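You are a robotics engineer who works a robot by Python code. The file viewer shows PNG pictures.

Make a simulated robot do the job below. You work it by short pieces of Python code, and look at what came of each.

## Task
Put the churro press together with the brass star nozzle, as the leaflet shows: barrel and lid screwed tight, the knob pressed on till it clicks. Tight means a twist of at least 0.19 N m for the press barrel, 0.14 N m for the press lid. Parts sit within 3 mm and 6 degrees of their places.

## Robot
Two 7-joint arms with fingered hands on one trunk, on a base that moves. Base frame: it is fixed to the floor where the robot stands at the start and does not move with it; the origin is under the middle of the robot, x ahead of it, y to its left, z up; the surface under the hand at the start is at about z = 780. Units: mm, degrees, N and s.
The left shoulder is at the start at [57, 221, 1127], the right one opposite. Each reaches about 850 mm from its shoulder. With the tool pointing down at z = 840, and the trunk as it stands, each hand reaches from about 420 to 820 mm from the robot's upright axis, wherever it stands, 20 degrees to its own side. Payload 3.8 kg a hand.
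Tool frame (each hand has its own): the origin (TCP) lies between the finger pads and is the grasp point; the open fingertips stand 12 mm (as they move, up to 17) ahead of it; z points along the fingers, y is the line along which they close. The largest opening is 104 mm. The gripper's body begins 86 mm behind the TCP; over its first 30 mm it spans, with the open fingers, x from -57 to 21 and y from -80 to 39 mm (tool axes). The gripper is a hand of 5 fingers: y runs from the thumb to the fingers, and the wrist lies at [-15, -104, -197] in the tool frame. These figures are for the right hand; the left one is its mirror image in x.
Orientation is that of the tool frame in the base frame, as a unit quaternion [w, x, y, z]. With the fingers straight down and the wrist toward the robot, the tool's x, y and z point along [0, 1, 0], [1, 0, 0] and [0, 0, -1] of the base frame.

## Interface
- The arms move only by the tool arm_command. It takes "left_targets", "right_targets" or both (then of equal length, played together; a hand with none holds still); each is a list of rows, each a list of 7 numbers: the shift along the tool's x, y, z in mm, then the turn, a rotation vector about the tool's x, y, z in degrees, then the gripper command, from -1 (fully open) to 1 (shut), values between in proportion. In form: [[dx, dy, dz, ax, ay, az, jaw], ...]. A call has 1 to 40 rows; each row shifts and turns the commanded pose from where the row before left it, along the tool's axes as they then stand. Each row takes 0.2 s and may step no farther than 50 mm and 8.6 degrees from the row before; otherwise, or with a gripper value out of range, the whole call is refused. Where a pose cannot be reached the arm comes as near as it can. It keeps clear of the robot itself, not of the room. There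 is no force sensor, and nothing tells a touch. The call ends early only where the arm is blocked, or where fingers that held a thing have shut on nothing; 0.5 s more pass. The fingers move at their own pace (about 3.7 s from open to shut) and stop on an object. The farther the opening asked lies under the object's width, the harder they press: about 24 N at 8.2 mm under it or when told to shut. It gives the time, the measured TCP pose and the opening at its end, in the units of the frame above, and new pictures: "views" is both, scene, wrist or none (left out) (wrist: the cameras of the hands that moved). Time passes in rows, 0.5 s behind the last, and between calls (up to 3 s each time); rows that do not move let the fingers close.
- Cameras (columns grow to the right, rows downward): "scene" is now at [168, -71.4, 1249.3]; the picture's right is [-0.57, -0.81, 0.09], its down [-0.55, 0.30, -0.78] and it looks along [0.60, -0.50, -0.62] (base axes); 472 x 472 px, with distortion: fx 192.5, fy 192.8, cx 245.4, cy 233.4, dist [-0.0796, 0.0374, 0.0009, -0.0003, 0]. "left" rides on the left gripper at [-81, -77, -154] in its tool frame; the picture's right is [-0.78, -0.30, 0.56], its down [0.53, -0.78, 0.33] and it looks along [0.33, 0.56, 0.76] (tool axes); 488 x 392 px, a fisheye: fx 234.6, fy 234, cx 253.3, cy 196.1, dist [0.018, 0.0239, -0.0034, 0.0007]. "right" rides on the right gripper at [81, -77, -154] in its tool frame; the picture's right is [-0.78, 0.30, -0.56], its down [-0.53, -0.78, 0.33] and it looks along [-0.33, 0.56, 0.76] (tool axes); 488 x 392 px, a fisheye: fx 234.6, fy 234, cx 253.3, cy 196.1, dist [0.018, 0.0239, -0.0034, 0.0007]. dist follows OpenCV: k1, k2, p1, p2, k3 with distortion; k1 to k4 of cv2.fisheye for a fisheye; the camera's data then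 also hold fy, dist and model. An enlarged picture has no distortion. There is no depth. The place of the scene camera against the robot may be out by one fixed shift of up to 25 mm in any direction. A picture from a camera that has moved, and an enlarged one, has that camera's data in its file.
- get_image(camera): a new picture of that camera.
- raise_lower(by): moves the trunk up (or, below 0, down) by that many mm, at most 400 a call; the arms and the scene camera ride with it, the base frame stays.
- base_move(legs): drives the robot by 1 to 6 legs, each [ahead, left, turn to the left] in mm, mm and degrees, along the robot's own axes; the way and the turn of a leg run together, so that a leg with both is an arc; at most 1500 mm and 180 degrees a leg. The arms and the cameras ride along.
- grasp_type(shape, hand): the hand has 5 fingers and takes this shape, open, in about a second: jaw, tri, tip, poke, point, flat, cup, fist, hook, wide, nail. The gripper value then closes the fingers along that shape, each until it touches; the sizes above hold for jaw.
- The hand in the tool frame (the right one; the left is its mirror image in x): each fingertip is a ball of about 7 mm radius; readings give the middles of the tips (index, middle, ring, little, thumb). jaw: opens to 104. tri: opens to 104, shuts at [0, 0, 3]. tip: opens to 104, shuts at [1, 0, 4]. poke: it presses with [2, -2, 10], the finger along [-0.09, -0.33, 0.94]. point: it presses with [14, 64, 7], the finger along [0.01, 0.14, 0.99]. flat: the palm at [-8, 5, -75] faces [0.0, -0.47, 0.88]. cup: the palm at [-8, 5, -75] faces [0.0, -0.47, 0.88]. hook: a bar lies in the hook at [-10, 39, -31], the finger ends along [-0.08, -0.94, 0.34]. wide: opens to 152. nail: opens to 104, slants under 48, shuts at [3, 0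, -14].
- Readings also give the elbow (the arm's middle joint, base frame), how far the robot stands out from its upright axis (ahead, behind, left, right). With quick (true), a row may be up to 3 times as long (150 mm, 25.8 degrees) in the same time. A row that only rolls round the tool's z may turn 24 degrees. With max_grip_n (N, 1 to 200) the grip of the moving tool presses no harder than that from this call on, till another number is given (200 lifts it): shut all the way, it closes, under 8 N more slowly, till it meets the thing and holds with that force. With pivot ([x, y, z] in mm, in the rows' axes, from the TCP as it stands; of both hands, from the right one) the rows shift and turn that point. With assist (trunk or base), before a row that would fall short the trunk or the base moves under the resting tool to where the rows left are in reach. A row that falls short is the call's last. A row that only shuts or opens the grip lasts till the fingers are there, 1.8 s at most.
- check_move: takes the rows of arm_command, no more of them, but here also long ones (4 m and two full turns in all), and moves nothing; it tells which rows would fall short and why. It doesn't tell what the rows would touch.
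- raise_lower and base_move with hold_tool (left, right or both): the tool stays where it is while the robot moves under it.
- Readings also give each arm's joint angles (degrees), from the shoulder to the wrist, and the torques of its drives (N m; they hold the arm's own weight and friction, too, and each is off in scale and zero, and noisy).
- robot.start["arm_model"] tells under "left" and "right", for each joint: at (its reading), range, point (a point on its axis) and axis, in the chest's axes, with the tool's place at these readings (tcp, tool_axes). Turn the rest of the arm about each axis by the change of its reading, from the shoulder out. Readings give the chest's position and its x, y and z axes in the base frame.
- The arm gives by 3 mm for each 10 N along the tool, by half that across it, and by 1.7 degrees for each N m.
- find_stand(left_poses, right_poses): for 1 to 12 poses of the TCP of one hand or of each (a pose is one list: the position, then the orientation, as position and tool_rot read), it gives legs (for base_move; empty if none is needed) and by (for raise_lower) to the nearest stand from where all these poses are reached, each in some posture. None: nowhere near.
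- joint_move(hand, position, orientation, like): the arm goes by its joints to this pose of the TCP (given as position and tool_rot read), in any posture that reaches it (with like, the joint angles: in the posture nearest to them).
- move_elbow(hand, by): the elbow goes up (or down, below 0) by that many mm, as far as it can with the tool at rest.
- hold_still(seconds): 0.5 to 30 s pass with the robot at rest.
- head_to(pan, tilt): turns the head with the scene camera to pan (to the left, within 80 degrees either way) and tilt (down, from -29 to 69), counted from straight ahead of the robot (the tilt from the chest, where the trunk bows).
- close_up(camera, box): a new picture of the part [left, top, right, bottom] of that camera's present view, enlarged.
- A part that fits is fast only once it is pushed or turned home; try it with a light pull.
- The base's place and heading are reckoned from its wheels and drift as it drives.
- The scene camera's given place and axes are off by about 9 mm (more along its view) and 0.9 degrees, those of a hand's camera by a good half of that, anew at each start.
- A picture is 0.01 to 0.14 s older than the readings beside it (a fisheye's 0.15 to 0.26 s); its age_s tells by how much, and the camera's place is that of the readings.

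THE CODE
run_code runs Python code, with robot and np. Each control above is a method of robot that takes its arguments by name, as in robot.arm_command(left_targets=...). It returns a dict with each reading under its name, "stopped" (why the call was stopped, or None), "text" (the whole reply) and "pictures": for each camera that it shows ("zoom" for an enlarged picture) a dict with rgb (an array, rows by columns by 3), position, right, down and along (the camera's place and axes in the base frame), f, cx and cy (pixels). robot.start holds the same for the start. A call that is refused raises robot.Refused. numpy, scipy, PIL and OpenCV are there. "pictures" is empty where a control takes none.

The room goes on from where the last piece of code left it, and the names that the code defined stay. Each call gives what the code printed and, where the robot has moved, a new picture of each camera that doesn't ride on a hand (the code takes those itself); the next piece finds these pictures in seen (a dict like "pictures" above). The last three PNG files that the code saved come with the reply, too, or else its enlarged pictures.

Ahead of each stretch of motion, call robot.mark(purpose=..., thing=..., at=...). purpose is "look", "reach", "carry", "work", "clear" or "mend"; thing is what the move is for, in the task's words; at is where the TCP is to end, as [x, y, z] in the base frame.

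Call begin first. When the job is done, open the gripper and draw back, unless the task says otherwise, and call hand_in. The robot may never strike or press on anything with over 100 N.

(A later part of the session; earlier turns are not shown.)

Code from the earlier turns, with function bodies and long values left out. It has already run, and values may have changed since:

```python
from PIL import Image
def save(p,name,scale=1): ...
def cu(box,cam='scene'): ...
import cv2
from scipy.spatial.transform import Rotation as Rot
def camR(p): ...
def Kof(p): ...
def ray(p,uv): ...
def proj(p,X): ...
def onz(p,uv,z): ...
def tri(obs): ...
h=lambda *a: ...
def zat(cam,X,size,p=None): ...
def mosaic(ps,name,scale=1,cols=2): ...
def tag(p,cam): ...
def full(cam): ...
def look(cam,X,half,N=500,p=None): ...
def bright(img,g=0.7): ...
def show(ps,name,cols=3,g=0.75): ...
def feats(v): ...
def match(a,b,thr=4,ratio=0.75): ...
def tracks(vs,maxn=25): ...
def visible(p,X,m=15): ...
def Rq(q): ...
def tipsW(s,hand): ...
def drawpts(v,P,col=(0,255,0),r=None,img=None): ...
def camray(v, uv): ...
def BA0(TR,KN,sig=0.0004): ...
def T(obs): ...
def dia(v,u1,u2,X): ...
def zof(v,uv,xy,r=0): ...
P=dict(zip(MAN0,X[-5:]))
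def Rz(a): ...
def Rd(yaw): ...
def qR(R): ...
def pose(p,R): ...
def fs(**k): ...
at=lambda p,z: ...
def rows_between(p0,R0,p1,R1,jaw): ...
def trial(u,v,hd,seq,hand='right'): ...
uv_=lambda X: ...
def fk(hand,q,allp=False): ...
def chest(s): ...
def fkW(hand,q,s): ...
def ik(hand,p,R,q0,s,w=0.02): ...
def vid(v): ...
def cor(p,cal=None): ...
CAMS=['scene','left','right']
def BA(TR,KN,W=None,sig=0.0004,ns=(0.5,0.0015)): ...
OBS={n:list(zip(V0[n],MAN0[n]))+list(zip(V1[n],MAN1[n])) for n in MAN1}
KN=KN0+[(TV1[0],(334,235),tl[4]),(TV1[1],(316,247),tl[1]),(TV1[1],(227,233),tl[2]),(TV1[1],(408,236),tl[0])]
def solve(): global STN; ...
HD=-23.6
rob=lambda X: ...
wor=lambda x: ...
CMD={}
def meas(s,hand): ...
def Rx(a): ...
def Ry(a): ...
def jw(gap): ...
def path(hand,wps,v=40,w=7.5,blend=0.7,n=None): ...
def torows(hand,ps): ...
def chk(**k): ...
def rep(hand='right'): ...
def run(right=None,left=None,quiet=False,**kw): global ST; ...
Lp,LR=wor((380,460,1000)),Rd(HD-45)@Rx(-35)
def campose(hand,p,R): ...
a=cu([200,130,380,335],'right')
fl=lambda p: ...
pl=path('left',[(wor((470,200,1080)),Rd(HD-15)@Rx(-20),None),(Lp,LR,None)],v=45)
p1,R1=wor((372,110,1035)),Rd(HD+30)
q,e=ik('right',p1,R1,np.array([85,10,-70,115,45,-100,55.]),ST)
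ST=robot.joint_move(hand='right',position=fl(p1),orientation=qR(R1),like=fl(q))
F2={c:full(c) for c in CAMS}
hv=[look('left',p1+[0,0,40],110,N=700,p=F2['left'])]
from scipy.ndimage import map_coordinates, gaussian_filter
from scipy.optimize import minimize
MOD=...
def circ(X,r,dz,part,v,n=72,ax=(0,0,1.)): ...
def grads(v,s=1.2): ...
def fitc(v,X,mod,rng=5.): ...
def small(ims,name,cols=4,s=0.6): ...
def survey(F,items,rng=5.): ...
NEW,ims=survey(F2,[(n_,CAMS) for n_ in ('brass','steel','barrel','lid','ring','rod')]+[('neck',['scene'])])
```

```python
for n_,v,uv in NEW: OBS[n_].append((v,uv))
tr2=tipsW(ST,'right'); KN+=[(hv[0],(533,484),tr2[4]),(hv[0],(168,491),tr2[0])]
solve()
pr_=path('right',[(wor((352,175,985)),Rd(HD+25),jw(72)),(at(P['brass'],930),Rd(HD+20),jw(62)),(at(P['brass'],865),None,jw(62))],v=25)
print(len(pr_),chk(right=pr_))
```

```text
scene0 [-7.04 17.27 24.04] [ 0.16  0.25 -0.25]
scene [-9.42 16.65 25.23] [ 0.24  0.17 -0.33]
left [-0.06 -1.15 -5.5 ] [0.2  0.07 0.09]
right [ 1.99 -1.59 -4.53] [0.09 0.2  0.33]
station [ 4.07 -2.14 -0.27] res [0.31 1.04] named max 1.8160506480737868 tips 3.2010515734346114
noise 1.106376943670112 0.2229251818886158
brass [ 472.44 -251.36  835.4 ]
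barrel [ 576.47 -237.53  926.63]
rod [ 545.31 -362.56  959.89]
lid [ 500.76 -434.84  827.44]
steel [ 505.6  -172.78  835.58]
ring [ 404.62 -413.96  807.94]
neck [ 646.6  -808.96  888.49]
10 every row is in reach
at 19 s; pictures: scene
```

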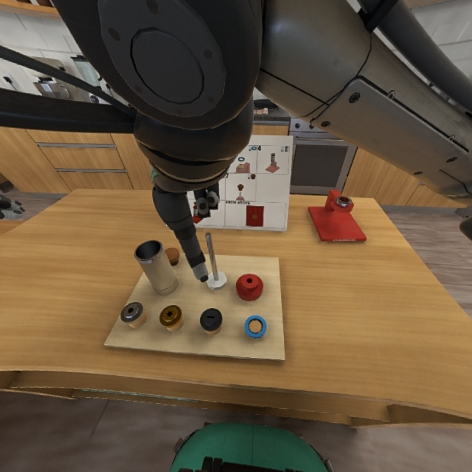

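```python
run(right=pr_)
def snap(): return {c:full(c) for c in CAMS}
F3=snap()
NEW,ims=survey(F3,[('brass',['left','right']),('steel',['scene','right'])])
tp=tipsW(ST,'right')[[0,1,4]]
vs=[look(c,P['brass']+[0,0,10],60,p=F3[c]) for c in CAMS]
show([drawpts(v,tp,r=7) for v in vs],'a.png'); small(ims,'b.png',4,0.4)
def mount(F,hand='right'):
    p,R=meas(ST,hand); pc,Rc=CMD[hand]; print('mount vs meas',R.T@(F[hand]['p0']-p),Rot.from_matrix(R.T@F[hand]['R0']).as_rotvec(degrees=True),'vs cmd',Rc.T@(F[hand]['p0']-pc),Rot.from_matrix(Rc.T@F[hand]['R0']).as_rotvec(degrees=True))
mount(F3)
```

```text
right t 22.2 stop None pos [ 473.8 -252.3  864.8] err [ 1.36 -0.94 -0.2 ] [-0.15  0.33  0.36] gap 62.6
  tips [[9.0, 38.4, 4.7], [-7.8, 38.0, 3.5], [-26.1, -7.3, -54.4], [-36.5, -9.6, -62.8], [0.0, -39.3, 3.5]]
  q [87.7, -2.8, -93.2, 105.3, 41.4, -89.4, 88.0] tau [12.47, -1.68, 8.83, 1.34, -0.78, 0.1, -0.13] chest [84.3, -292.7, 1133.6]
0 brass left [-0.25 -0.09 -0.66  4.01]
1 brass right [ 1.79 -3.19 -1.44  4.82]
2 steel scene [-1.97 -4.72  0.98  0.64]
3 steel right [ 3.67 -1.21 -0.59  3.59]
mount vs meas [  81.74  -77.34 -156.12] [-38.54  38.55 143.73] vs cmd [  80.88  -75.56 -156.1 ] [-38.46  38.13 143.38]
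at 22 s; pictures: scene, a.png, b.png
```

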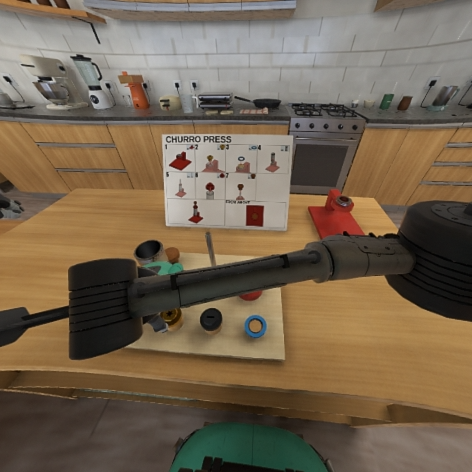

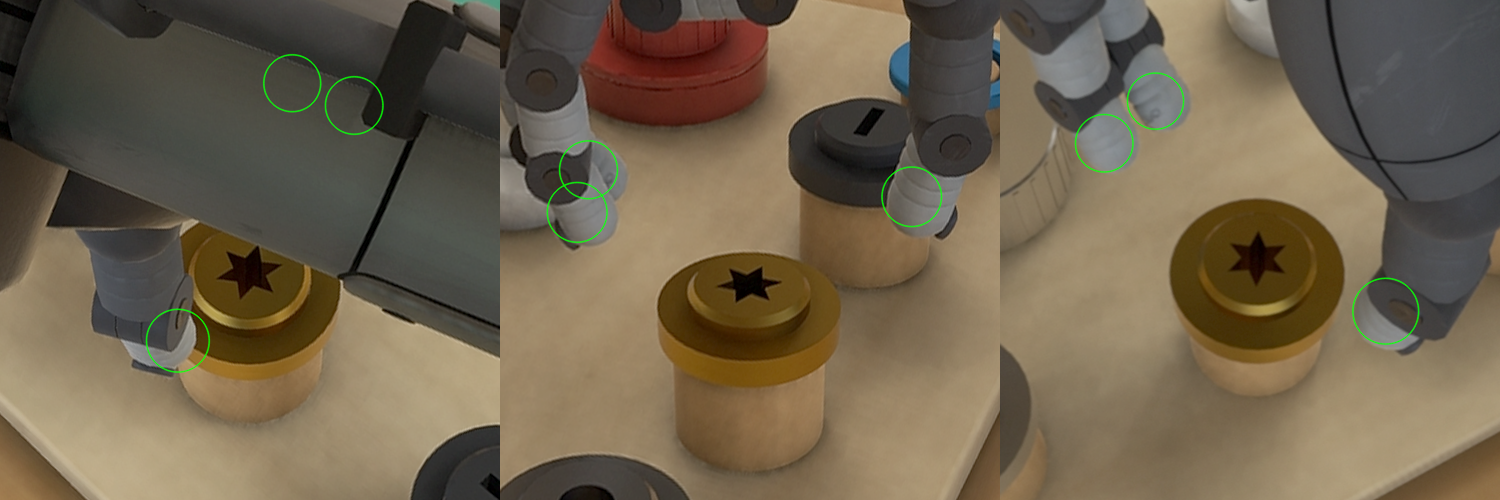

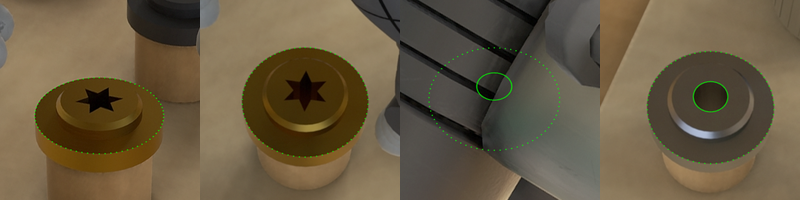

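```python
MT=np.array([81.7,-77.4,-155.4]); MR=Rot.from_rotvec([-38.6,38.38,143.77],degrees=True).as_matrix()
def toolof(v): R=v['R0']@MR.T; return v['p0']-R@MT,R
def handoff(obs,sz=1.5):
    """true minus reported place of the right hand, from known things seen by its camera"""
    A=np.diag([1/25,1/25,1/sz**2]); b=np.zeros(3)
    for X,v,uv in obs:
        q=cor(v); d=ray(q,uv); M=(np.eye(3)-np.outer(d,d))/0.5**2; A+=M; b+=M@(X-q['position'])
    return np.linalg.solve(A,b)
dl=handoff([(P[n_],v,uv) for n_,v,uv in NEW if v['cam']=='right']); print(Rz(HD).T@dl)
ptrue=toolof(F3['right'])[0]+dl; E=ptrue-CMD['right'][0]; print('true-cmd',E)
R=CMD['right'][1]; g=np.array(at(P['brass'],830))-R@[0.3,0.6,0]-E
run(right=path('right',[(g+[0,0,18],None,jw(60)),(g,None,jw(58))],v=12),quiet=True)
F=snap(); tp=tipsW(ST,'right')[[0,1,4]]
vs=[look(c,P['brass']-[0,0,6],50,p=F[c]) for c in CAMS]
show([drawpts(v,tp+(dl if v['cam']!='right' else 0),r=7) for v in vs],'a.png'); rep()
v=vs[2]; uv,im,inf=fitc(v,P['brass']-dl,MOD['brass']); print(inf); pt,Rt=toolof(v); print('in tool',Rt.T@(onz(cor(v),uv,P['brass'][2]-dl[2])-pt)); mount(F)
```

```text
[-2.3   3.12 -0.35]
true-cmd [0.93 3.09 0.21]
right t 23.7 stop None pos [ 471.8 -256.   831.3] err [ 0.92 -1.28  1.51] [-0.15  0.33  0.36] gap 59.1
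  tips [[9.4, 36.8, 3.5], [-9.3, 36.7, 4.0], [-26.1, -7.3, -54.4], [-36.5, -9.6, -62.8], [-0.4, -36.8, 3.1]]
  q [80.0, -1.8, -93.8, 104.3, 33.8, -89.1, 85.7] tau [12.0, -2.84, 8.54, 2.37, -0.83, 0.12, -0.14] chest [84.3, -292.7, 1133.6]
[ 0.13  0.85 -0.15  5.26]
in tool [-0.12 -0.51 -5.23]
mount vs meas [  83.38  -76.72 -154.42] [-38.64  38.6  143.74] vs cmd [  82.15  -75.39 -156.11] [-38.56  38.19 143.38]
at 24 s; pictures: scene, a.png
```

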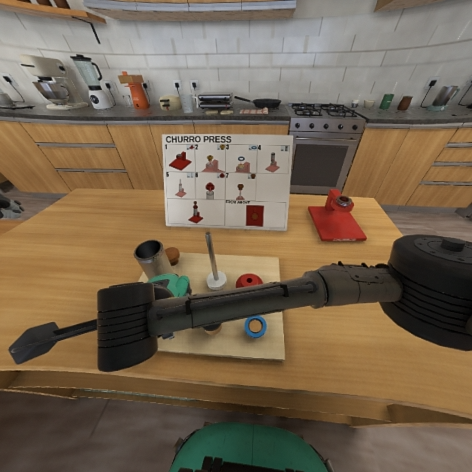

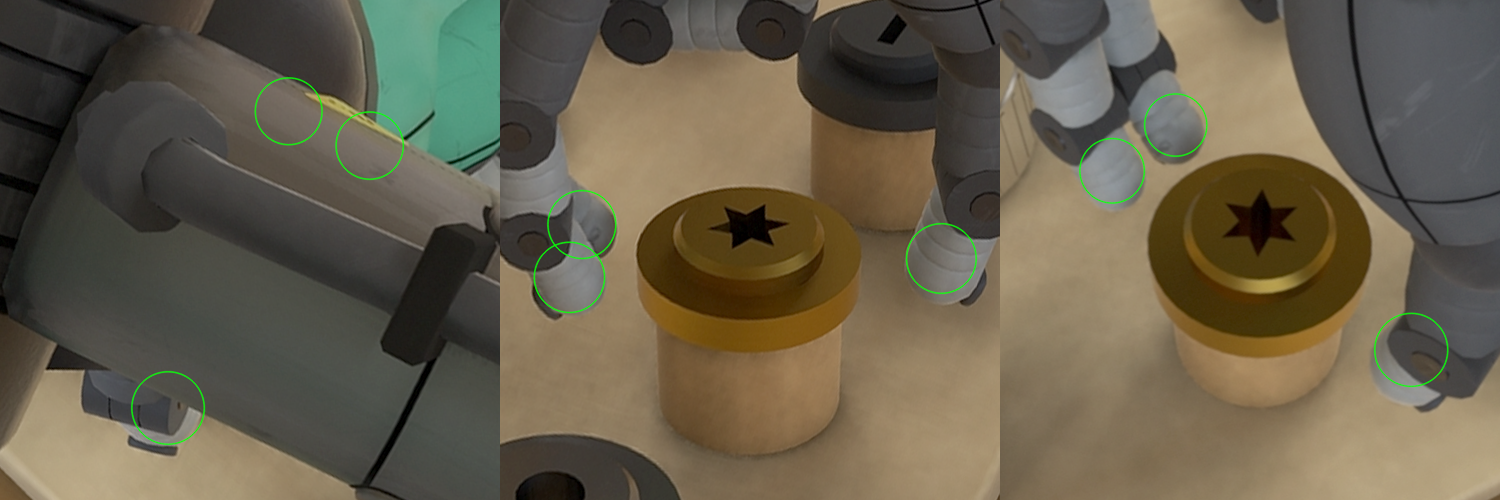

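```python
def hold(j,n=1,hand='right'): return [(CMD[hand][0],CMD[hand][1],j)]*n
run(right=hold(1.,2),max_grip_n=12)
robot.mark(purpose='carry',thing='brass star nozzle',at=fl(at(P['neck'],897)))
g=CMD['right'][0].copy()
run(right=path('right',[(g+[0,0,50],None,None)],v=11))
F=snap(); X=P['brass']+[0,0,50]
vs=[look(c,X-[0,0,15],45,p=F[c]) for c in ('left','right')]
ims=[]
for v in vs:
    uv,im,inf=fitc(v,X-(dl if v['cam']=='right' else 0),MOD['brass']); print(inf); ims.append(im)
show(ims,'a.png',2,1); mount(F); uvb=uv
```

```text
right t 25.6 stop None pos [ 472.1 -255.9  831.2] err [ 1.22 -1.18  1.41] [-0.07  0.25  0.36] gap 37.3
  tips [[8.4, 24.9, 4.5], [-8.0, 25.8, 3.7], [-23.7, -7.0, -62.2], [-35.9, -8.6, -68.0], [0.5, -26.9, 3.2]]
  q [80.0, -1.8, -93.8, 104.3, 33.8, -89.1, 85.7] tau [11.77, -2.81, 8.47, 2.61, -0.67, 0.04, -0.15] chest [84.5, -292.7, 1133.6]
right t 27.4 stop None pos [ 472.1 -255.4  879. ] err [ 1.22 -0.68 -0.79] [-0.15  0.33  0.36] gap 37.6
  tips [[8.4, 24.9, 4.5], [-8.0, 25.8, 3.7], [-25.5, -4.4, -65.7], [-36.5, -5.7, -69.6], [0.4, -27.8, 2.5]]
  q [81.3, -2.2, -87.2, 106.6, 36.8, -94.8, 82.3] tau [12.36, -2.98, 8.83, 2.25, -1.01, 0.1, -0.07] chest [84.3, -292.7, 1133.8]
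[1.05 1.6  0.2  2.44]
[ 2.04  2.74 -0.19  4.12]
mount vs meas [  82.54  -77.38 -155.02] [-38.61  38.59 143.62] vs cmd [  81.92  -75.78 -154.41] [-38.53  38.18 143.26]
at 27 s; pictures: scene, a.png
```

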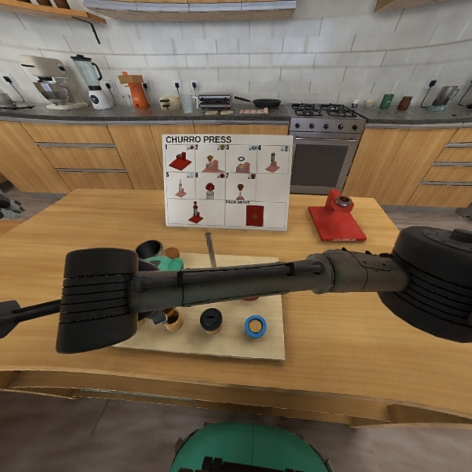

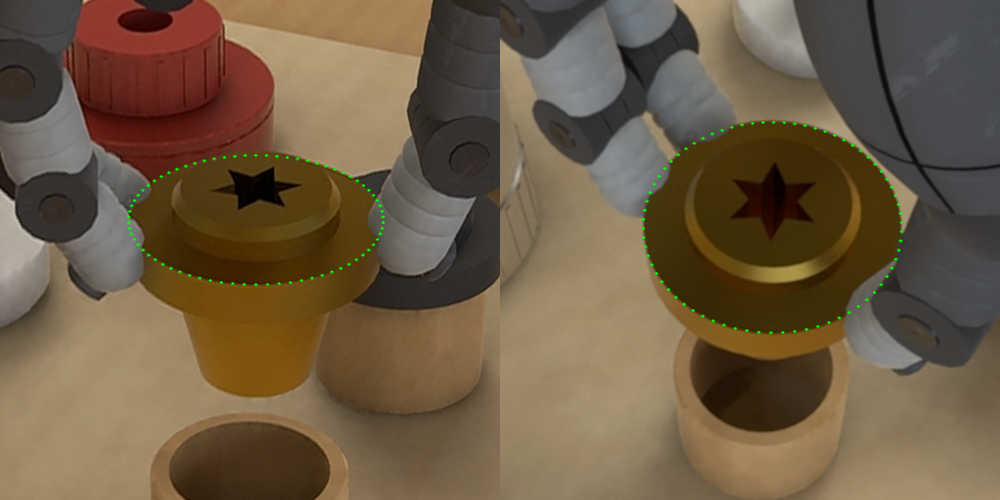

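```python
pr_=path('right',[(wor((358,-20,930)),Rd(HD+20),None),(wor((690,-225,965)),Rd(HD-5),None),(at(P['neck'],940),None,None)],v=45)
print(len(pr_),chk(right=pr_)); run(right=pr_)
F=snap(); X=CMD['right'][0]+[0,0,5.3]
vs=[look(c,P['neck']+[0,0,25],55,p=F[c]) for c in CAMS]
ims=[];res={}
for v in vs:
    uv,im,inf=fitc(v,X,MOD['brass'],7); uv2,im2,inf2=fitc(v,P['neck'],[(15.5,0,'all')],7); print(v['cam'],inf,inf2); ims.append(np.maximum(im,im2)); res[v['cam']]=(v,uv,uv2)
show(ims,'a.png',3,1); mount(F)
```

```text
17 every row is in reach
right t 31.2 stop None pos [ 645.2 -808.6  941.2] err [-1.4   0.36  1.2 ] [-0.22  0.14  0.04] gap 36.5
  tips [[8.4, 24.9, 4.5], [-8.5, 25.9, 3.8], [-25.5, -4.4, -65.7], [-36.5, -5.7, -69.6], [0.4, -27.8, 2.5]]
  q [91.0, 30.6, -70.0, 54.8, 57.5, -65.7, 29.2] tau [19.46, 1.04, 7.01, 2.47, -0.55, 0.81, -0.05] chest [85.6, -291.7, 1133.3]
scene [-1.3   0.22  0.98  1.84] [-0.13 -0.06 -0.44  5.06]
left [ 0.49 -1.28 -0.35  1.72] [-0.06 -1.35 -1.24  3.9 ]
right [ 1.65  2.39 -1.02  3.82] [ 1.19 -0.07  1.9   2.1 ]
mount vs meas [  82.41  -76.02 -153.14] [-38.48  38.34 143.77] vs cmd [  82.68  -77.43 -154.  ] [-38.77  38.23 143.61]
at 31 s; pictures: scene, a.png
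```

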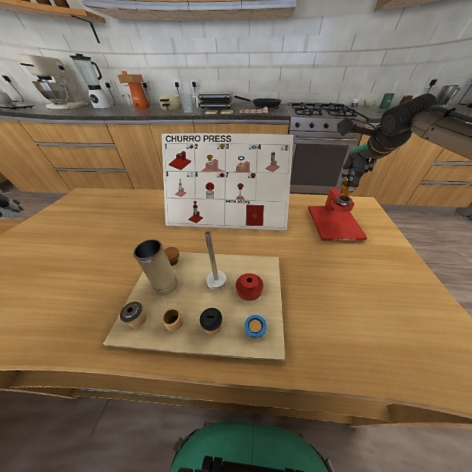

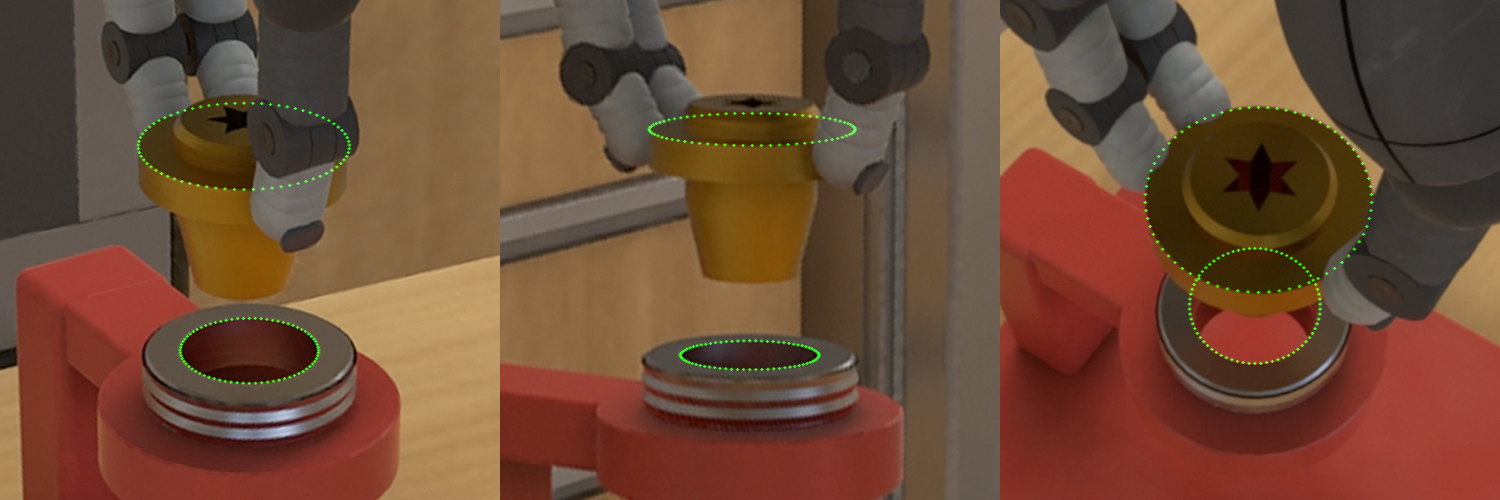

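```python
def rel(res,Xobj,Xref,w=None):
    """object's place, measured against a known reference in each picture"""
    A=np.eye(3)*1e-3; b=np.zeros(3); L=[]
    for c,(v,uo,ur) in res.items():
        q=cor(v); o=q['position']; do=ray(q,uo); dr=ray(q,ur)
        sh=(np.eye(3)-np.outer(dr,dr))@(Xref-o); M=np.eye(3)-np.outer(do,do); k=(w or {}).get(c,1)
        A+=k*M; b+=k*M@(o+sh-Xobj); L.append((c,M,o+sh))
    X=Xobj+np.linalg.solve(A,b); print('res',{c:round(float(np.linalg.norm(M@(X-o))),2) for c,M,o in L}); return X
Xo=rel(res,X,P['neck']); dlt=P['neck']+[0,0,14]-Xo; print(dlt,Rz(HD).T@dlt)
g=CMD['right'][0]+dlt; GN=g.copy()
run(right=path('right',[(g+[0,0,28],None,None),(g+[0,0,1.2],None,None)],v=9))
F=snap(); vs=[look(c,P['neck']+[0,0,8],45,p=F[c]) for c in CAMS]
def pairfit(vs,X,m,Xr,mr,rng=5):
    ims=[];res={}
    for v in vs:
        uv,im,inf=fitc(v,X,m,rng); uv2,im2,inf2=fitc(v,Xr,mr,rng); print(v['cam'],inf,inf2); ims.append(np.maximum(im,im2)); res[v['cam']]=(v,uv,uv2)
    return res,ims
ims=[]
for v in vs:
    uv,im,inf=fitc(v,P['neck']+[0,0,14],MOD['brass']); print(inf); ims.append(im)
show(ims,'a.png',3,1)
```

```text
res {'scene': 0.36, 'left': 0.27, 'right': 0.14}
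[  1.19  -3.2  -43.51] [  2.37  -2.46 -43.51]
right t 33.0 stop None pos [ 647.3 -811.7  898. ] err [-0.48  0.46  0.31] [-0.26 -0.02  0.04] gap 36.6
  tips [[8.4, 24.9, 4.5], [-8.6, 24.7, 3.8], [-25.5, -4.4, -65.7], [-36.5, -5.7, -69.6], [0.4, -27.8, 2.5]]
  q [87.2, 30.0, -70.1, 53.1, 55.9, -61.4, 29.3] tau [19.94, 0.59, 7.05, 2.07, -0.74, 0.84, -0.05] chest [85.4, -291.5, 1133.3]
[ 0.1  -2.28  0.39  2.21]
[-0.9  -2.5  -0.53  1.6 ]
[ 2.7  -1.38 -1.92  3.54]
at 33 s; pictures: scene, a.png
```

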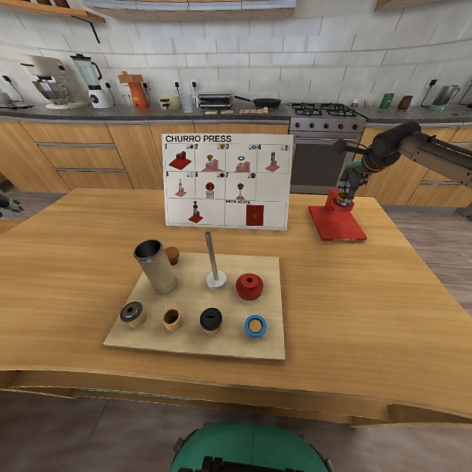

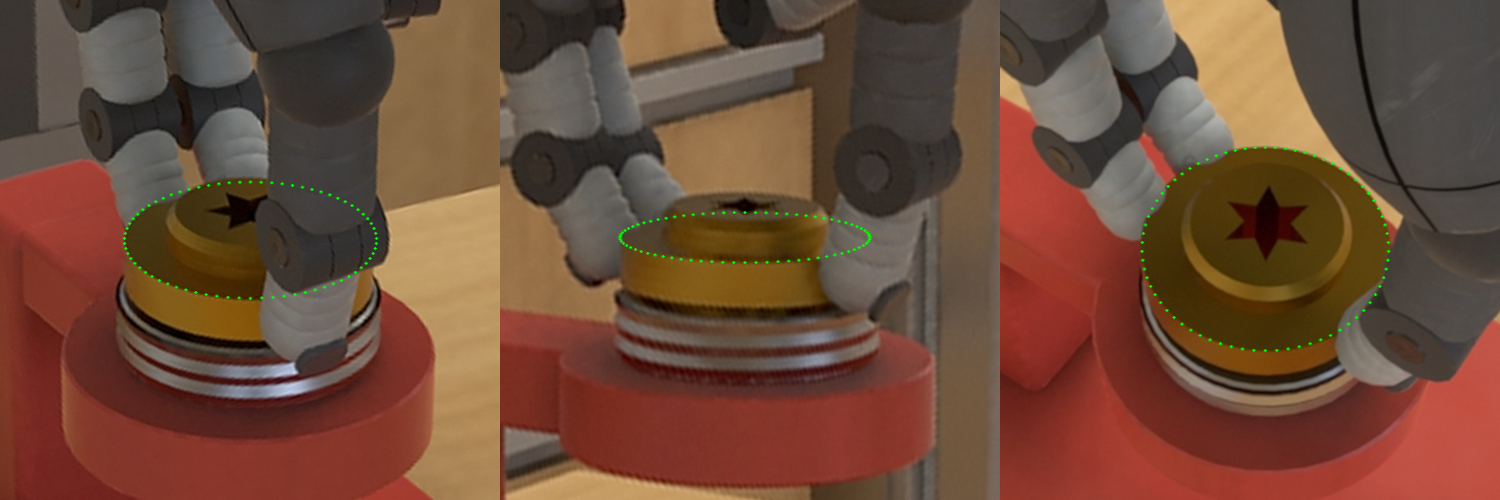

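```python
robot.mark(purpose='clear',thing='brass star nozzle',at=fl(g+[0,0,45]))
R=CMD['right'][1]
run(right=[(g+[0,0,0.2],R,1.),(g+[0,0,0.2],R,jw(60))],quiet=True)
robot.mark(purpose='reach',thing='blue sealing ring',at=fl(at(P['ring'],810)))
pr_=path('right',[(g+[0,0,50],None,None),(wor((620,-180,955)),Rd(HD+5),None),(at(P['ring'],905),Rd(HD+40),None),(at(P['ring'],838),None,None)],v=42)
print(len(pr_),chk(right=pr_)); run(right=pr_)
F=snap()
NEW,ims=survey(F,[('ring',['left','right'])],7)
dl=handoff([(P[n_],v,uv) for n_,v,uv in NEW if v['cam']=='right'],0.8); print('dl',Rz(HD).T@dl)
def tipsC(F): pt,Rt=toolof(F['right']); return (pt+np.array(ST['right_fingertips'])@Rt.T)[[0,1,4]]
tp=tipsC(F)
vs=[look(c,P['ring']+[0,0,12],55,p=F[c]) for c in CAMS]
out=[bright(drawpts(v,tp+(dl if v['cam']!='right' else 0),r=7),0.8) for v in vs]
for c in ('scene','left'):
    v=look(c,P['neck']+[0,0,8],45,p=F[c]); uv,im,inf=fitc(v,P['neck']+[0,0,14],MOD['brass']); print(inf); out.append(im)
show(out+[ims[1]],'a.png',3,1); mount(F)
```

```text
16 every row is in reach
right t 38.6 stop None pos [ 404.5 -413.   836.9] err [-0.12  0.96 -1.1 ] [ 0.09 -0.07  0.11] gap 61.3
  tips [[8.9, 37.1, 4.7], [-8.8, 36.5, 4.2], [-24.7, -7.2, -54.5], [-35.9, -8.2, -62.2], [-1.1, -38.2, 3.4]]
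  q [72.3, 40.8, -85.2, 134.3, 36.4, -72.0, 55.2] tau [10.32, 0.03, 7.34, 3.25, -0.78, 0.4, -0.06] chest [84.2, -292.8, 1133.9]
0 ring left [-0.94 -0.82  0.47  4.27]
1 ring right [ 2.67 -1.93  0.44  4.41]
dl [-1.84  2.92 -0.03]
[-0.39 -0.84 -0.34  3.2 ]
[-0.96 -0.91 -0.54  2.17]
mount vs meas [  81.42  -74.96 -156.82] [-38.74  38.37 143.69] vs cmd [  82.04  -75.22 -155.7 ] [-38.63  38.53 143.6 ]
at 39 s; pictures: scene, a.png
```

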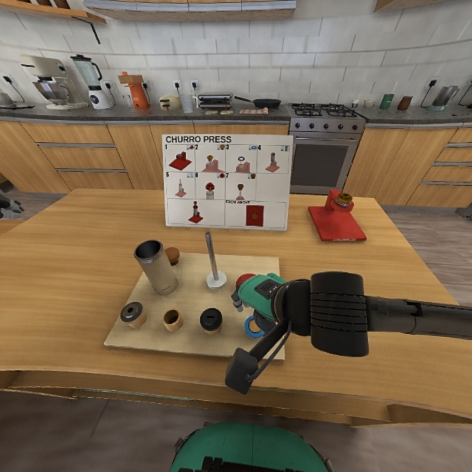

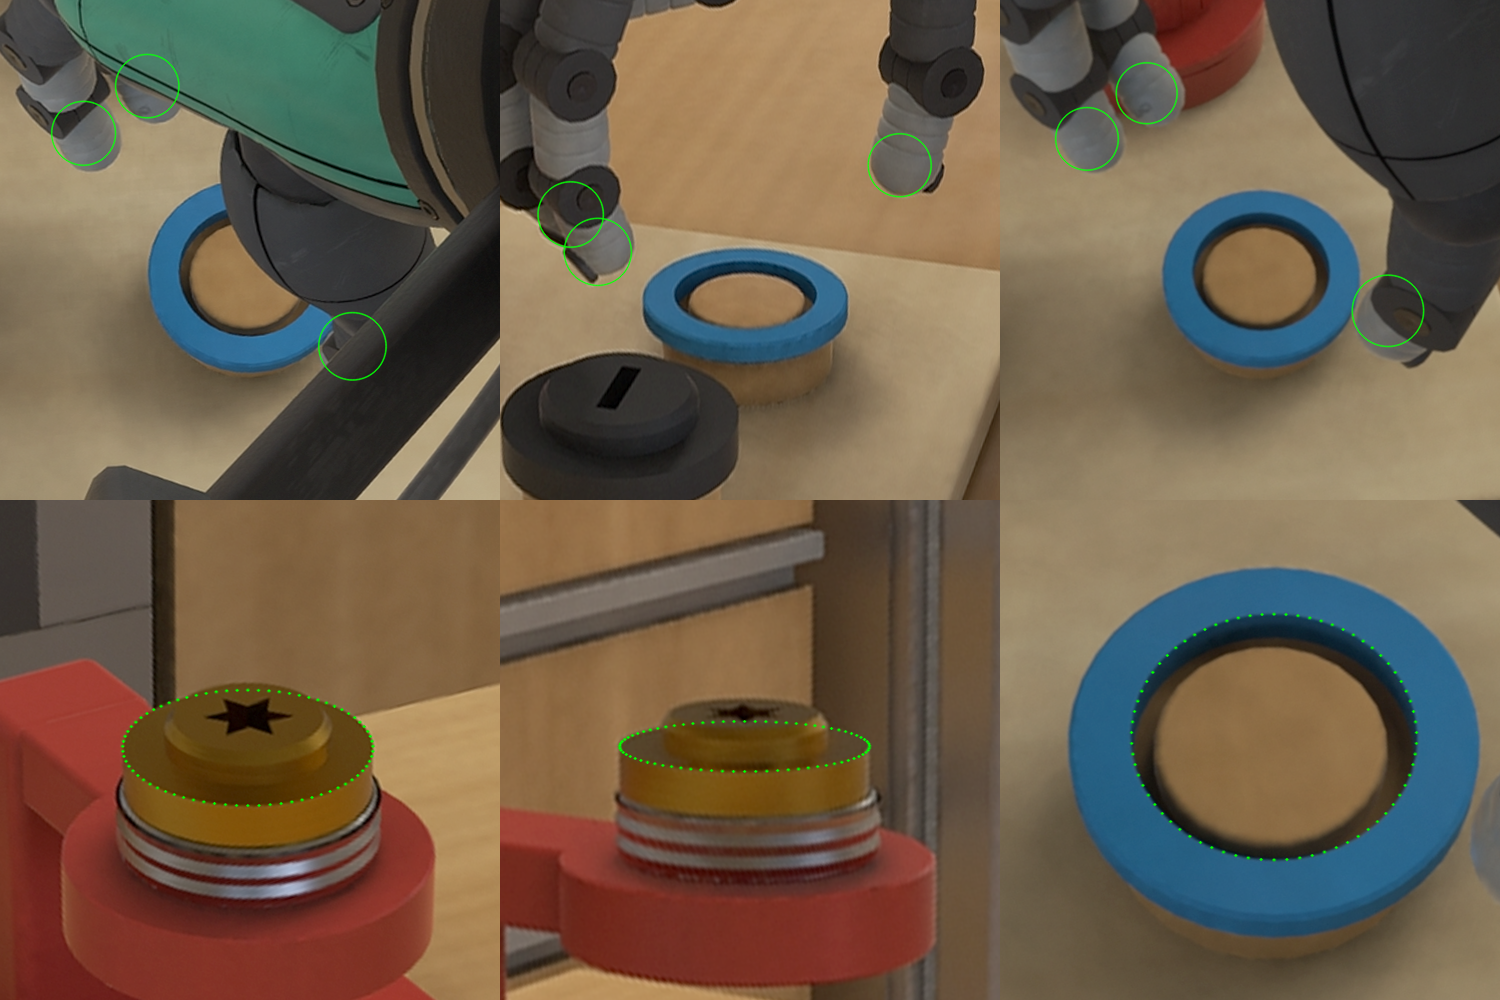

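```python
E=toolof(F['right'])[0]+dl-CMD['right'][0]; print('E',E)
R=CMD['right'][1]; g=np.array(at(P['ring'],809.3))-R@[0.2,0.0,0]-E*[1,1,0]
run(right=path('right',[(g+[0,0,14],None,jw(58)),(g,None,jw(56))],v=10),quiet=True)
F=snap(); tp=tipsC(F)
vs=[look(c,P['ring']-[0,0,2],50,p=F[c]) for c in CAMS]
show([drawpts(v,tp+(dl if v['cam']!='right' else 0),r=7) for v in vs],'a.png'); rep()
v=vs[2]; uv,im,inf=fitc(v,P['ring']-dl,MOD['ring']); print(inf); pt,Rt=toolof(v); print('in tool',Rt.T@(onz(cor(v),uv,P['ring'][2]-dl[2])-pt)); mount(F)
```

```text
E [1.94 4.54 0.48]
right t 40.0 stop None pos [ 403.5 -419.2  809.9] err [ 0.76 -0.5   0.6 ] [ 0.09 -0.07  0.11] gap 56.8
  tips [[9.4, 35.1, 4.6], [-8.8, 35.7, 3.4], [-24.7, -7.2, -54.5], [-35.9, -8.2, -62.2], [0.0, -36.3, 2.9]]
  q [69.2, 42.1, -87.4, 132.9, 32.0, -68.8, 54.8] tau [10.4, 0.06, 7.28, 3.59, -0.72, 0.4, -0.06] chest [84.4, -292.9, 1133.8]
[-0.25  0.28  0.42  4.29]
in tool [1.5  0.86 1.67]
mount vs meas [  82.4   -76.55 -154.72] [-38.87  38.46 143.66] vs cmd [  81.37  -76.37 -155.3 ] [-38.76  38.62 143.57]
at 40 s; pictures: scene, a.png
```

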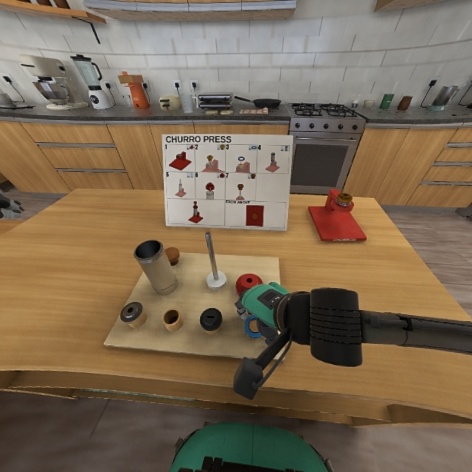

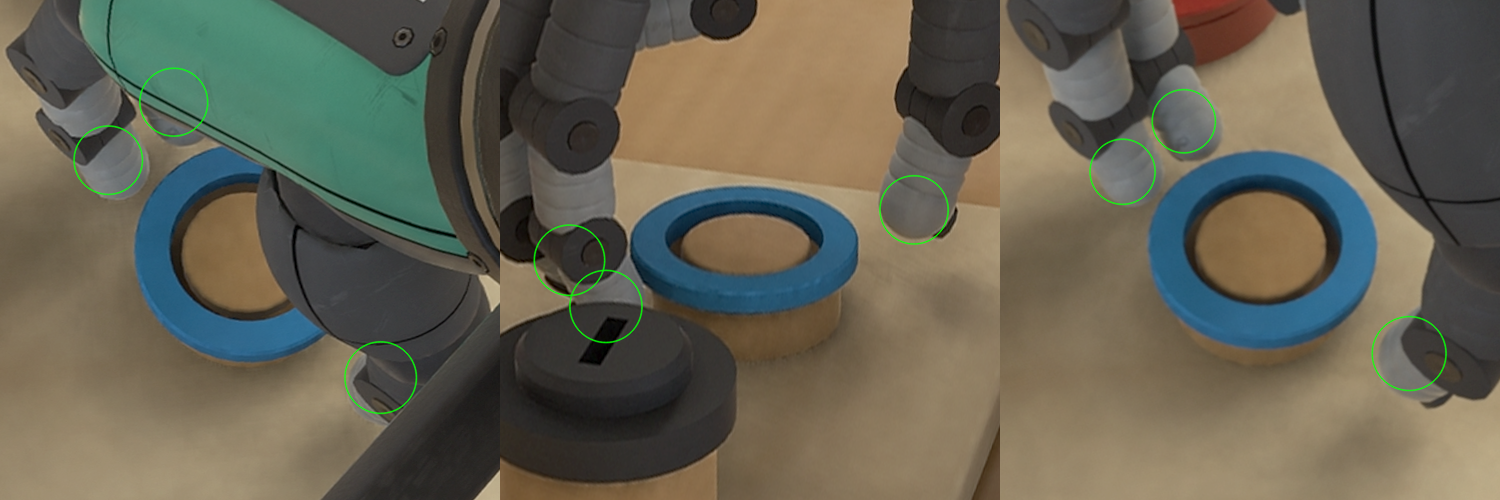

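```python
run(right=hold(1.,2),max_grip_n=8)
robot.mark(purpose='carry',thing='blue sealing ring',at=fl(at(P['neck'],903)))
g=CMD['right'][0].copy()
run(right=[(g+[0,0,z],R,1.) for z in (4,12,25,42)])
F=snap(); X=P['ring']+[0,0,42]
vs=[look(c,X,42,p=F[c]) for c in ('left','right')]
ims=[]
for v in vs:
    uv,im,inf=fitc(v,X-(dl if v['cam']=='right' else 0),MOD['ring']); print(inf); ims.append(im)
show(ims,'a.png',2,1)
```

```text
right t 41.9 stop None pos [ 403.7 -419.   810.2] err [ 0.96 -0.3   0.9 ] [ 0.09 -0.07  0.11] gap 38.3
  tips [[9.4, 26.3, 4.2], [-9.9, 25.0, 3.1], [-24.5, -8.7, -62.1], [-35.6, -8.4, -68.4], [0.0, -27.2, 2.6]]
  q [69.2, 42.1, -87.4, 132.9, 32.0, -68.8, 54.8] tau [10.43, 0.6, 7.12, 3.48, -0.67, 0.41, -0.1] chest [84.4, -292.9, 1133.8]
right t 43.1 stop None pos [ 402.9 -415.8  851.9] err [0.16 2.9  0.6 ] [ 0.09 -0.07  0.11] gap 38.3
  tips [[9.4, 26.3, 4.2], [-9.9, 25.0, 3.1], [-24.7, -5.3, -66.8], [-36.9, -4.9, -70.3], [0.0, -27.2, 2.6]]
  q [72.6, 41.7, -82.9, 135.8, 38.7, -73.4, 54.3] tau [10.87, 0.94, 7.45, 3.2, -0.59, 0.39, -0.14] chest [84.4, -292.8, 1133.9]
[2.68 2.98 1.96 3.31]
[ 0.48  5.18 -3.87  4.04]
at 43 s; pictures: scene, a.png
```

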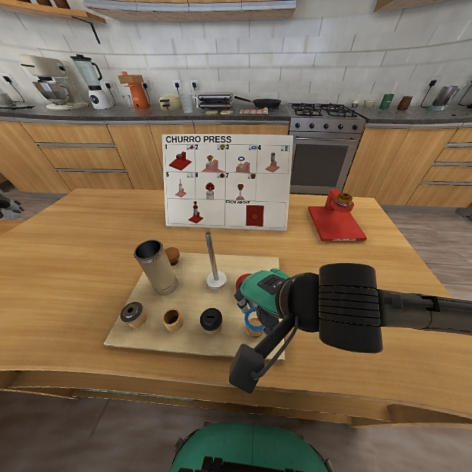

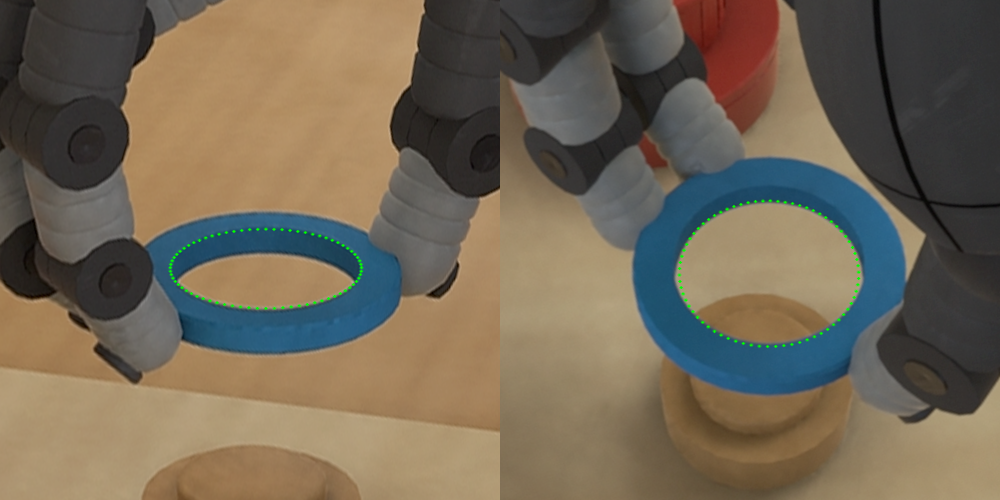

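```python
pr_=path('right',[(wor((375,-15,900)),Rd(HD+37),None),(wor((700,-232,955)),Rd(HD-5),None),(at(GN,935),None,None)],v=45)
pr_+=[(np.array(at(GN,z)),Rd(HD-5),1.) for z in (926,920)]
print(len(pr_),chk(right=pr_)); run(right=pr_)
F=snap(); X=np.array(at(P['neck'],918))
vs=[look(c,P['neck']+[0,0,12],42,p=F[c]) for c in CAMS]
MRING=[(15.8,0,'all'),(22.7,-0.7,'far'),(22.5,-4.6,'near')]
MST=[(33.9,-28.3,'near'),(22.6,8.3,'near'),(22.6,0.3,'near')]
res,ims=pairfit(vs,X,MRING,P['neck'],MST)
show(ims,'a.png',3,1); Xo=rel(res,X,P['neck']); print(Rz(HD).T@(Xo-P['neck']))
```

```text
15 every row is in reach
right t 46.6 stop None pos [ 647.6 -812.8  920.6] err [-0.18 -0.64  0.6 ] [-0.1  -0.06 -0.06] gap 38.3
  tips [[9.4, 26.3, 4.2], [-9.9, 25.0, 3.1], [-24.7, -5.3, -66.8], [-36.9, -4.9, -70.3], [0.0, -27.2, 2.6]]
  q [89.4, 30.2, -70.5, 53.1, 57.4, -63.0, 28.8] tau [19.36, 1.25, 6.73, 2.53, -0.47, 0.66, -0.06] chest [84.4, -292.9, 1134.3]
scene [-1.01 -3.22  0.26  2.29] [-0.4  -0.45 -0.08  2.56]
left [-1.9  -3.1   0.33  2.45] [-0.75 -0.35 -1.57  1.91]
right [ 1.13 -2.16  1.13  3.78] [ 1.61  4.55 -1.59  2.46]
res {'scene': 1.99, 'left': 0.51, 'right': 1.63}
[ 4.26 -3.29 31.23]
at 47 s; pictures: scene, a.png
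```

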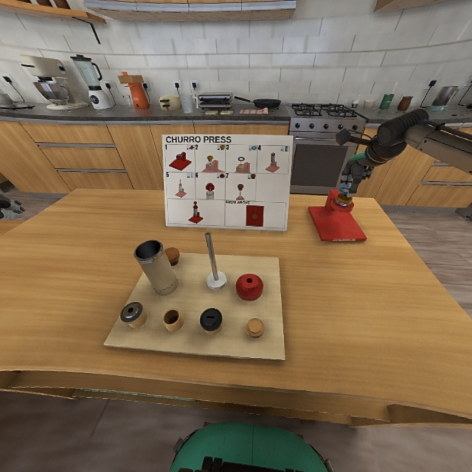

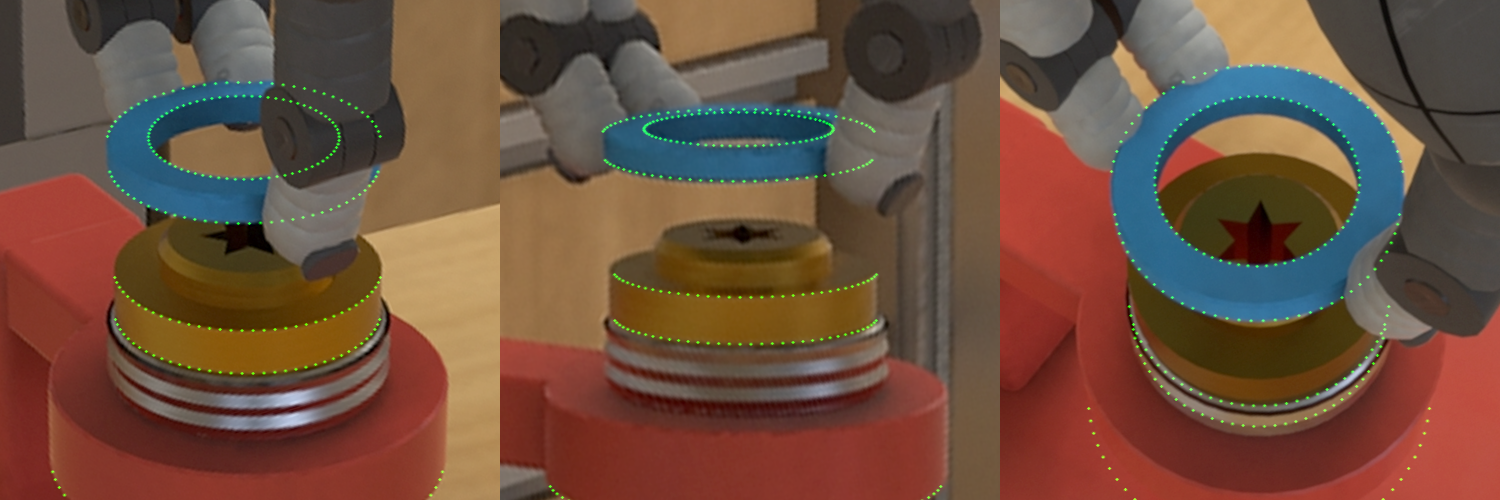

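```python
MFL=[(22.6,8.3,'all')]
res,ims=pairfit(vs,X,MRING,P['neck'],MFL,4.5)
small(ims,'a.png',3,0.6); Xo=rel(res,X,P['neck']); print(Rz(HD).T@(Xo-P['neck']))
```

```text
scene [-1.03 -3.22  0.21  2.29] [-0.34 -0.43 -0.53  3.04]
left [-1.9  -3.11  0.34  2.45] [-1.18 -0.52 -0.59  2.21]
right [ 1.12 -2.16  1.13  3.78] [ 1.51 -0.29 -0.95  2.74]
res {'scene': 0.24, 'left': 0.15, 'right': 0.27}
[ 0.68  0.2  32.24]
at 47 s; pictures: a.png
```

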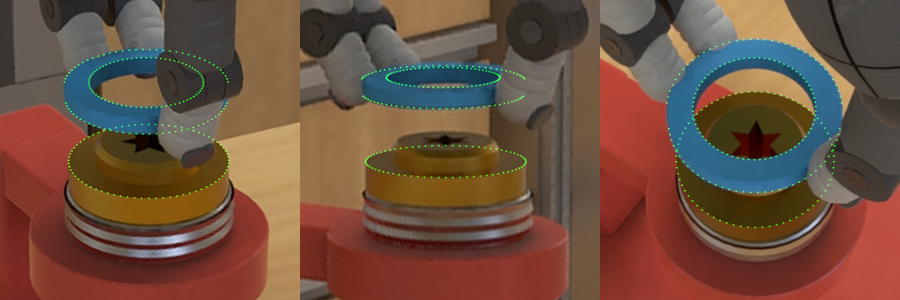

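```python
dlt=P['neck']+[0,0,13.3]-Xo; g=CMD['right'][0]+dlt; R=CMD['right'][1]
run(right=[(g+[0,0,z],R,1.) for z in (14,9,5,2,0.3)])
F=snap(); X=P['neck']+[0,0,13.3]
vs=[look(c,P['neck']+[0,0,10],40,p=F[c]) for c in CAMS]
ims=[]
for v in vs:
    uv,im,inf=fitc(v,X,MRING,4); print(inf); ims.append(im)
show(vs,'a.png',3)
```

```text
right t 48.1 stop None pos [ 647.4 -811.7  901.6] err [0.32 0.37 0.24] [-0.1  -0.06 -0.06] gap 38.3
  tips [[9.4, 26.3, 4.2], [-9.9, 25.0, 3.1], [-24.7, -5.3, -66.8], [-36.9, -4.9, -70.3], [0.0, -27.2, 2.6]]
  q [87.5, 30.3, -70.7, 53.3, 56.5, -61.2, 29.5] tau [17.62, 0.33, 6.27, 2.05, -0.17, 0.42, -0.13] chest [84.2, -292.8, 1134.3]
[-0.99 -0.54  0.51  2.64]
[-1.56 -0.94 -1.18  2.83]
[1.23 0.   0.26 4.25]
at 48 s; pictures: scene, a.png
```

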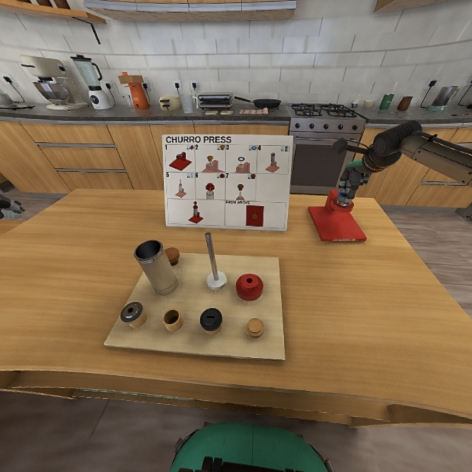

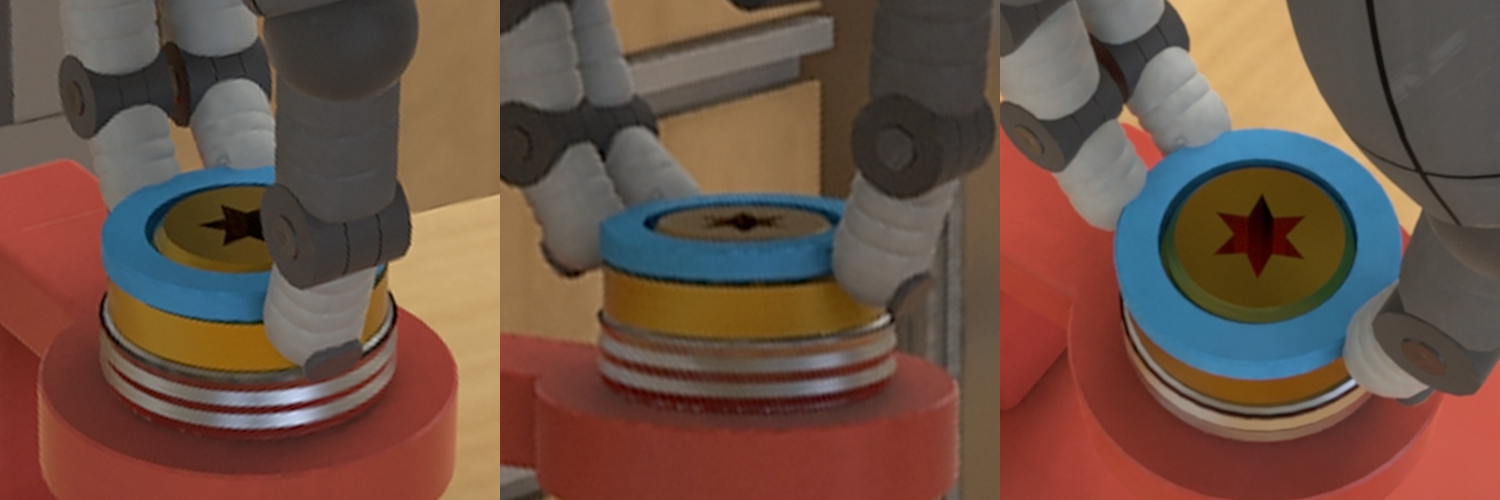

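```python
robot.mark(purpose='clear',thing='blue sealing ring',at=fl(g+[0,0,55]))
run(right=hold(jw(60)),quiet=True)
robot.mark(purpose='reach',thing='press barrel',at=fl(at(P['barrel'],907)))
Eb=np.array([1.,3.,0])
pr_=path('right',[(g+[0,0,55],None,None),(wor((590,-70,1005)),Rd(HD+12),jw(68)),(at(P['barrel']-Eb,1005),Rd(HD+40),jw(76)),(at(P['barrel']-Eb,948),None,None)],v=44)
print(len(pr_),chk(right=pr_)); run(right=pr_)
F=snap()
NEW,ims=survey(F,[('barrel',['left','right'])],7)
dl=handoff([(P[n_],v,uv) for n_,v,uv in NEW if v['cam']=='right'],0.8); print('dl',Rz(HD).T@dl)
tp=tipsC(F)
vs=[look(c,P['barrel']+[0,0,12],60,p=F[c]) for c in CAMS]
out=[bright(drawpts(v,tp+(dl if v['cam']!='right' else 0),r=7),0.8) for v in vs]
for c in ('scene','left'):
    v=look(c,P['neck']+[0,0,8],40,p=F[c]); uv,im,inf=fitc(v,P['neck']+[0,0,13.3],MRING); print(inf); out.append(bright(v['rgb']))
show(out+[ims[1]],'a.png',3,1); mount(F)
E=(toolof(F['right'])[0])+dl-CMD['right'][0]; print('E',E)
for z in (992,1030):
    for sg in (1,-1):
        print(z,sg,chk(right=[(wor((600,0,1050)),Rd(HD+20),0.)]+[(np.array(at(GN,z)),Rd(HD+sg*y),0.) for y in (20,30,35,40,45,50,55,60,65)])[:170])
```

```text
18 every row is in reach
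right t 54.0 stop None pos [ 574.2 -239.5  948.8] err [-1.27  1.03  0.8 ] [-0.14 -0.18 -0.05] gap 75.5
  tips [[9.4, 43.9, 3.4], [-9.5, 45.4, 2.6], [-25.5, -6.7, -55.3], [-36.6, -7.6, -62.4], [-0.2, -46.2, 3.0]]
  q [103.0, -5.8, -90.1, 84.0, 63.5, -67.1, 56.0] tau [13.8, 1.09, 9.1, 0.13, -0.73, 0.46, -0.09] chest [84.4, -292.8, 1133.5]
0 barrel left [-0.1  -0.77 -0.42  5.3 ]
1 barrel right [ 4.47 -0.07  0.21  3.34]
dl [ 0.31  4.42 -0.  ]
[-0.74 -0.1   0.87  4.76]
[2.21 2.67 0.11 0.9 ]
mount vs meas [  81.25  -77.56 -155.55] [-38.47  38.47 143.6 ] vs cmd [  83.16  -78.8  -155.9 ] [-38.76  38.57 143.53]
E [1.   4.93 0.94]
992 1 right hand would fall short: row 6, 7, 8, 9, 10 (row 6: the arm is stretched; short by 2.0 mm and 6.0 degrees; no clear posture reaches the last pose from here; it does w
992 -1 right hand would fall short: row 10 (row 10: the arm is stretched; short by 2.0 mm and 5.0 degrees; the last pose is in reach with the trunk moved by -50.0 mm; with assis
1030 1 right hand would fall short: row 5, 6, 7, 8, 9, 10 (row 5: the arm is stretched; short by 2.0 mm and 5.0 degrees; no clear posture reaches the last pose from here; it doe
1030 -1 right hand would fall short: row 9, 10 (row 9: the arm is stretched; short by 1.0 mm and 5.0 degrees; no clear posture reaches the last pose from here; it does with the b
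at 54 s; pictures: scene, a.png
```

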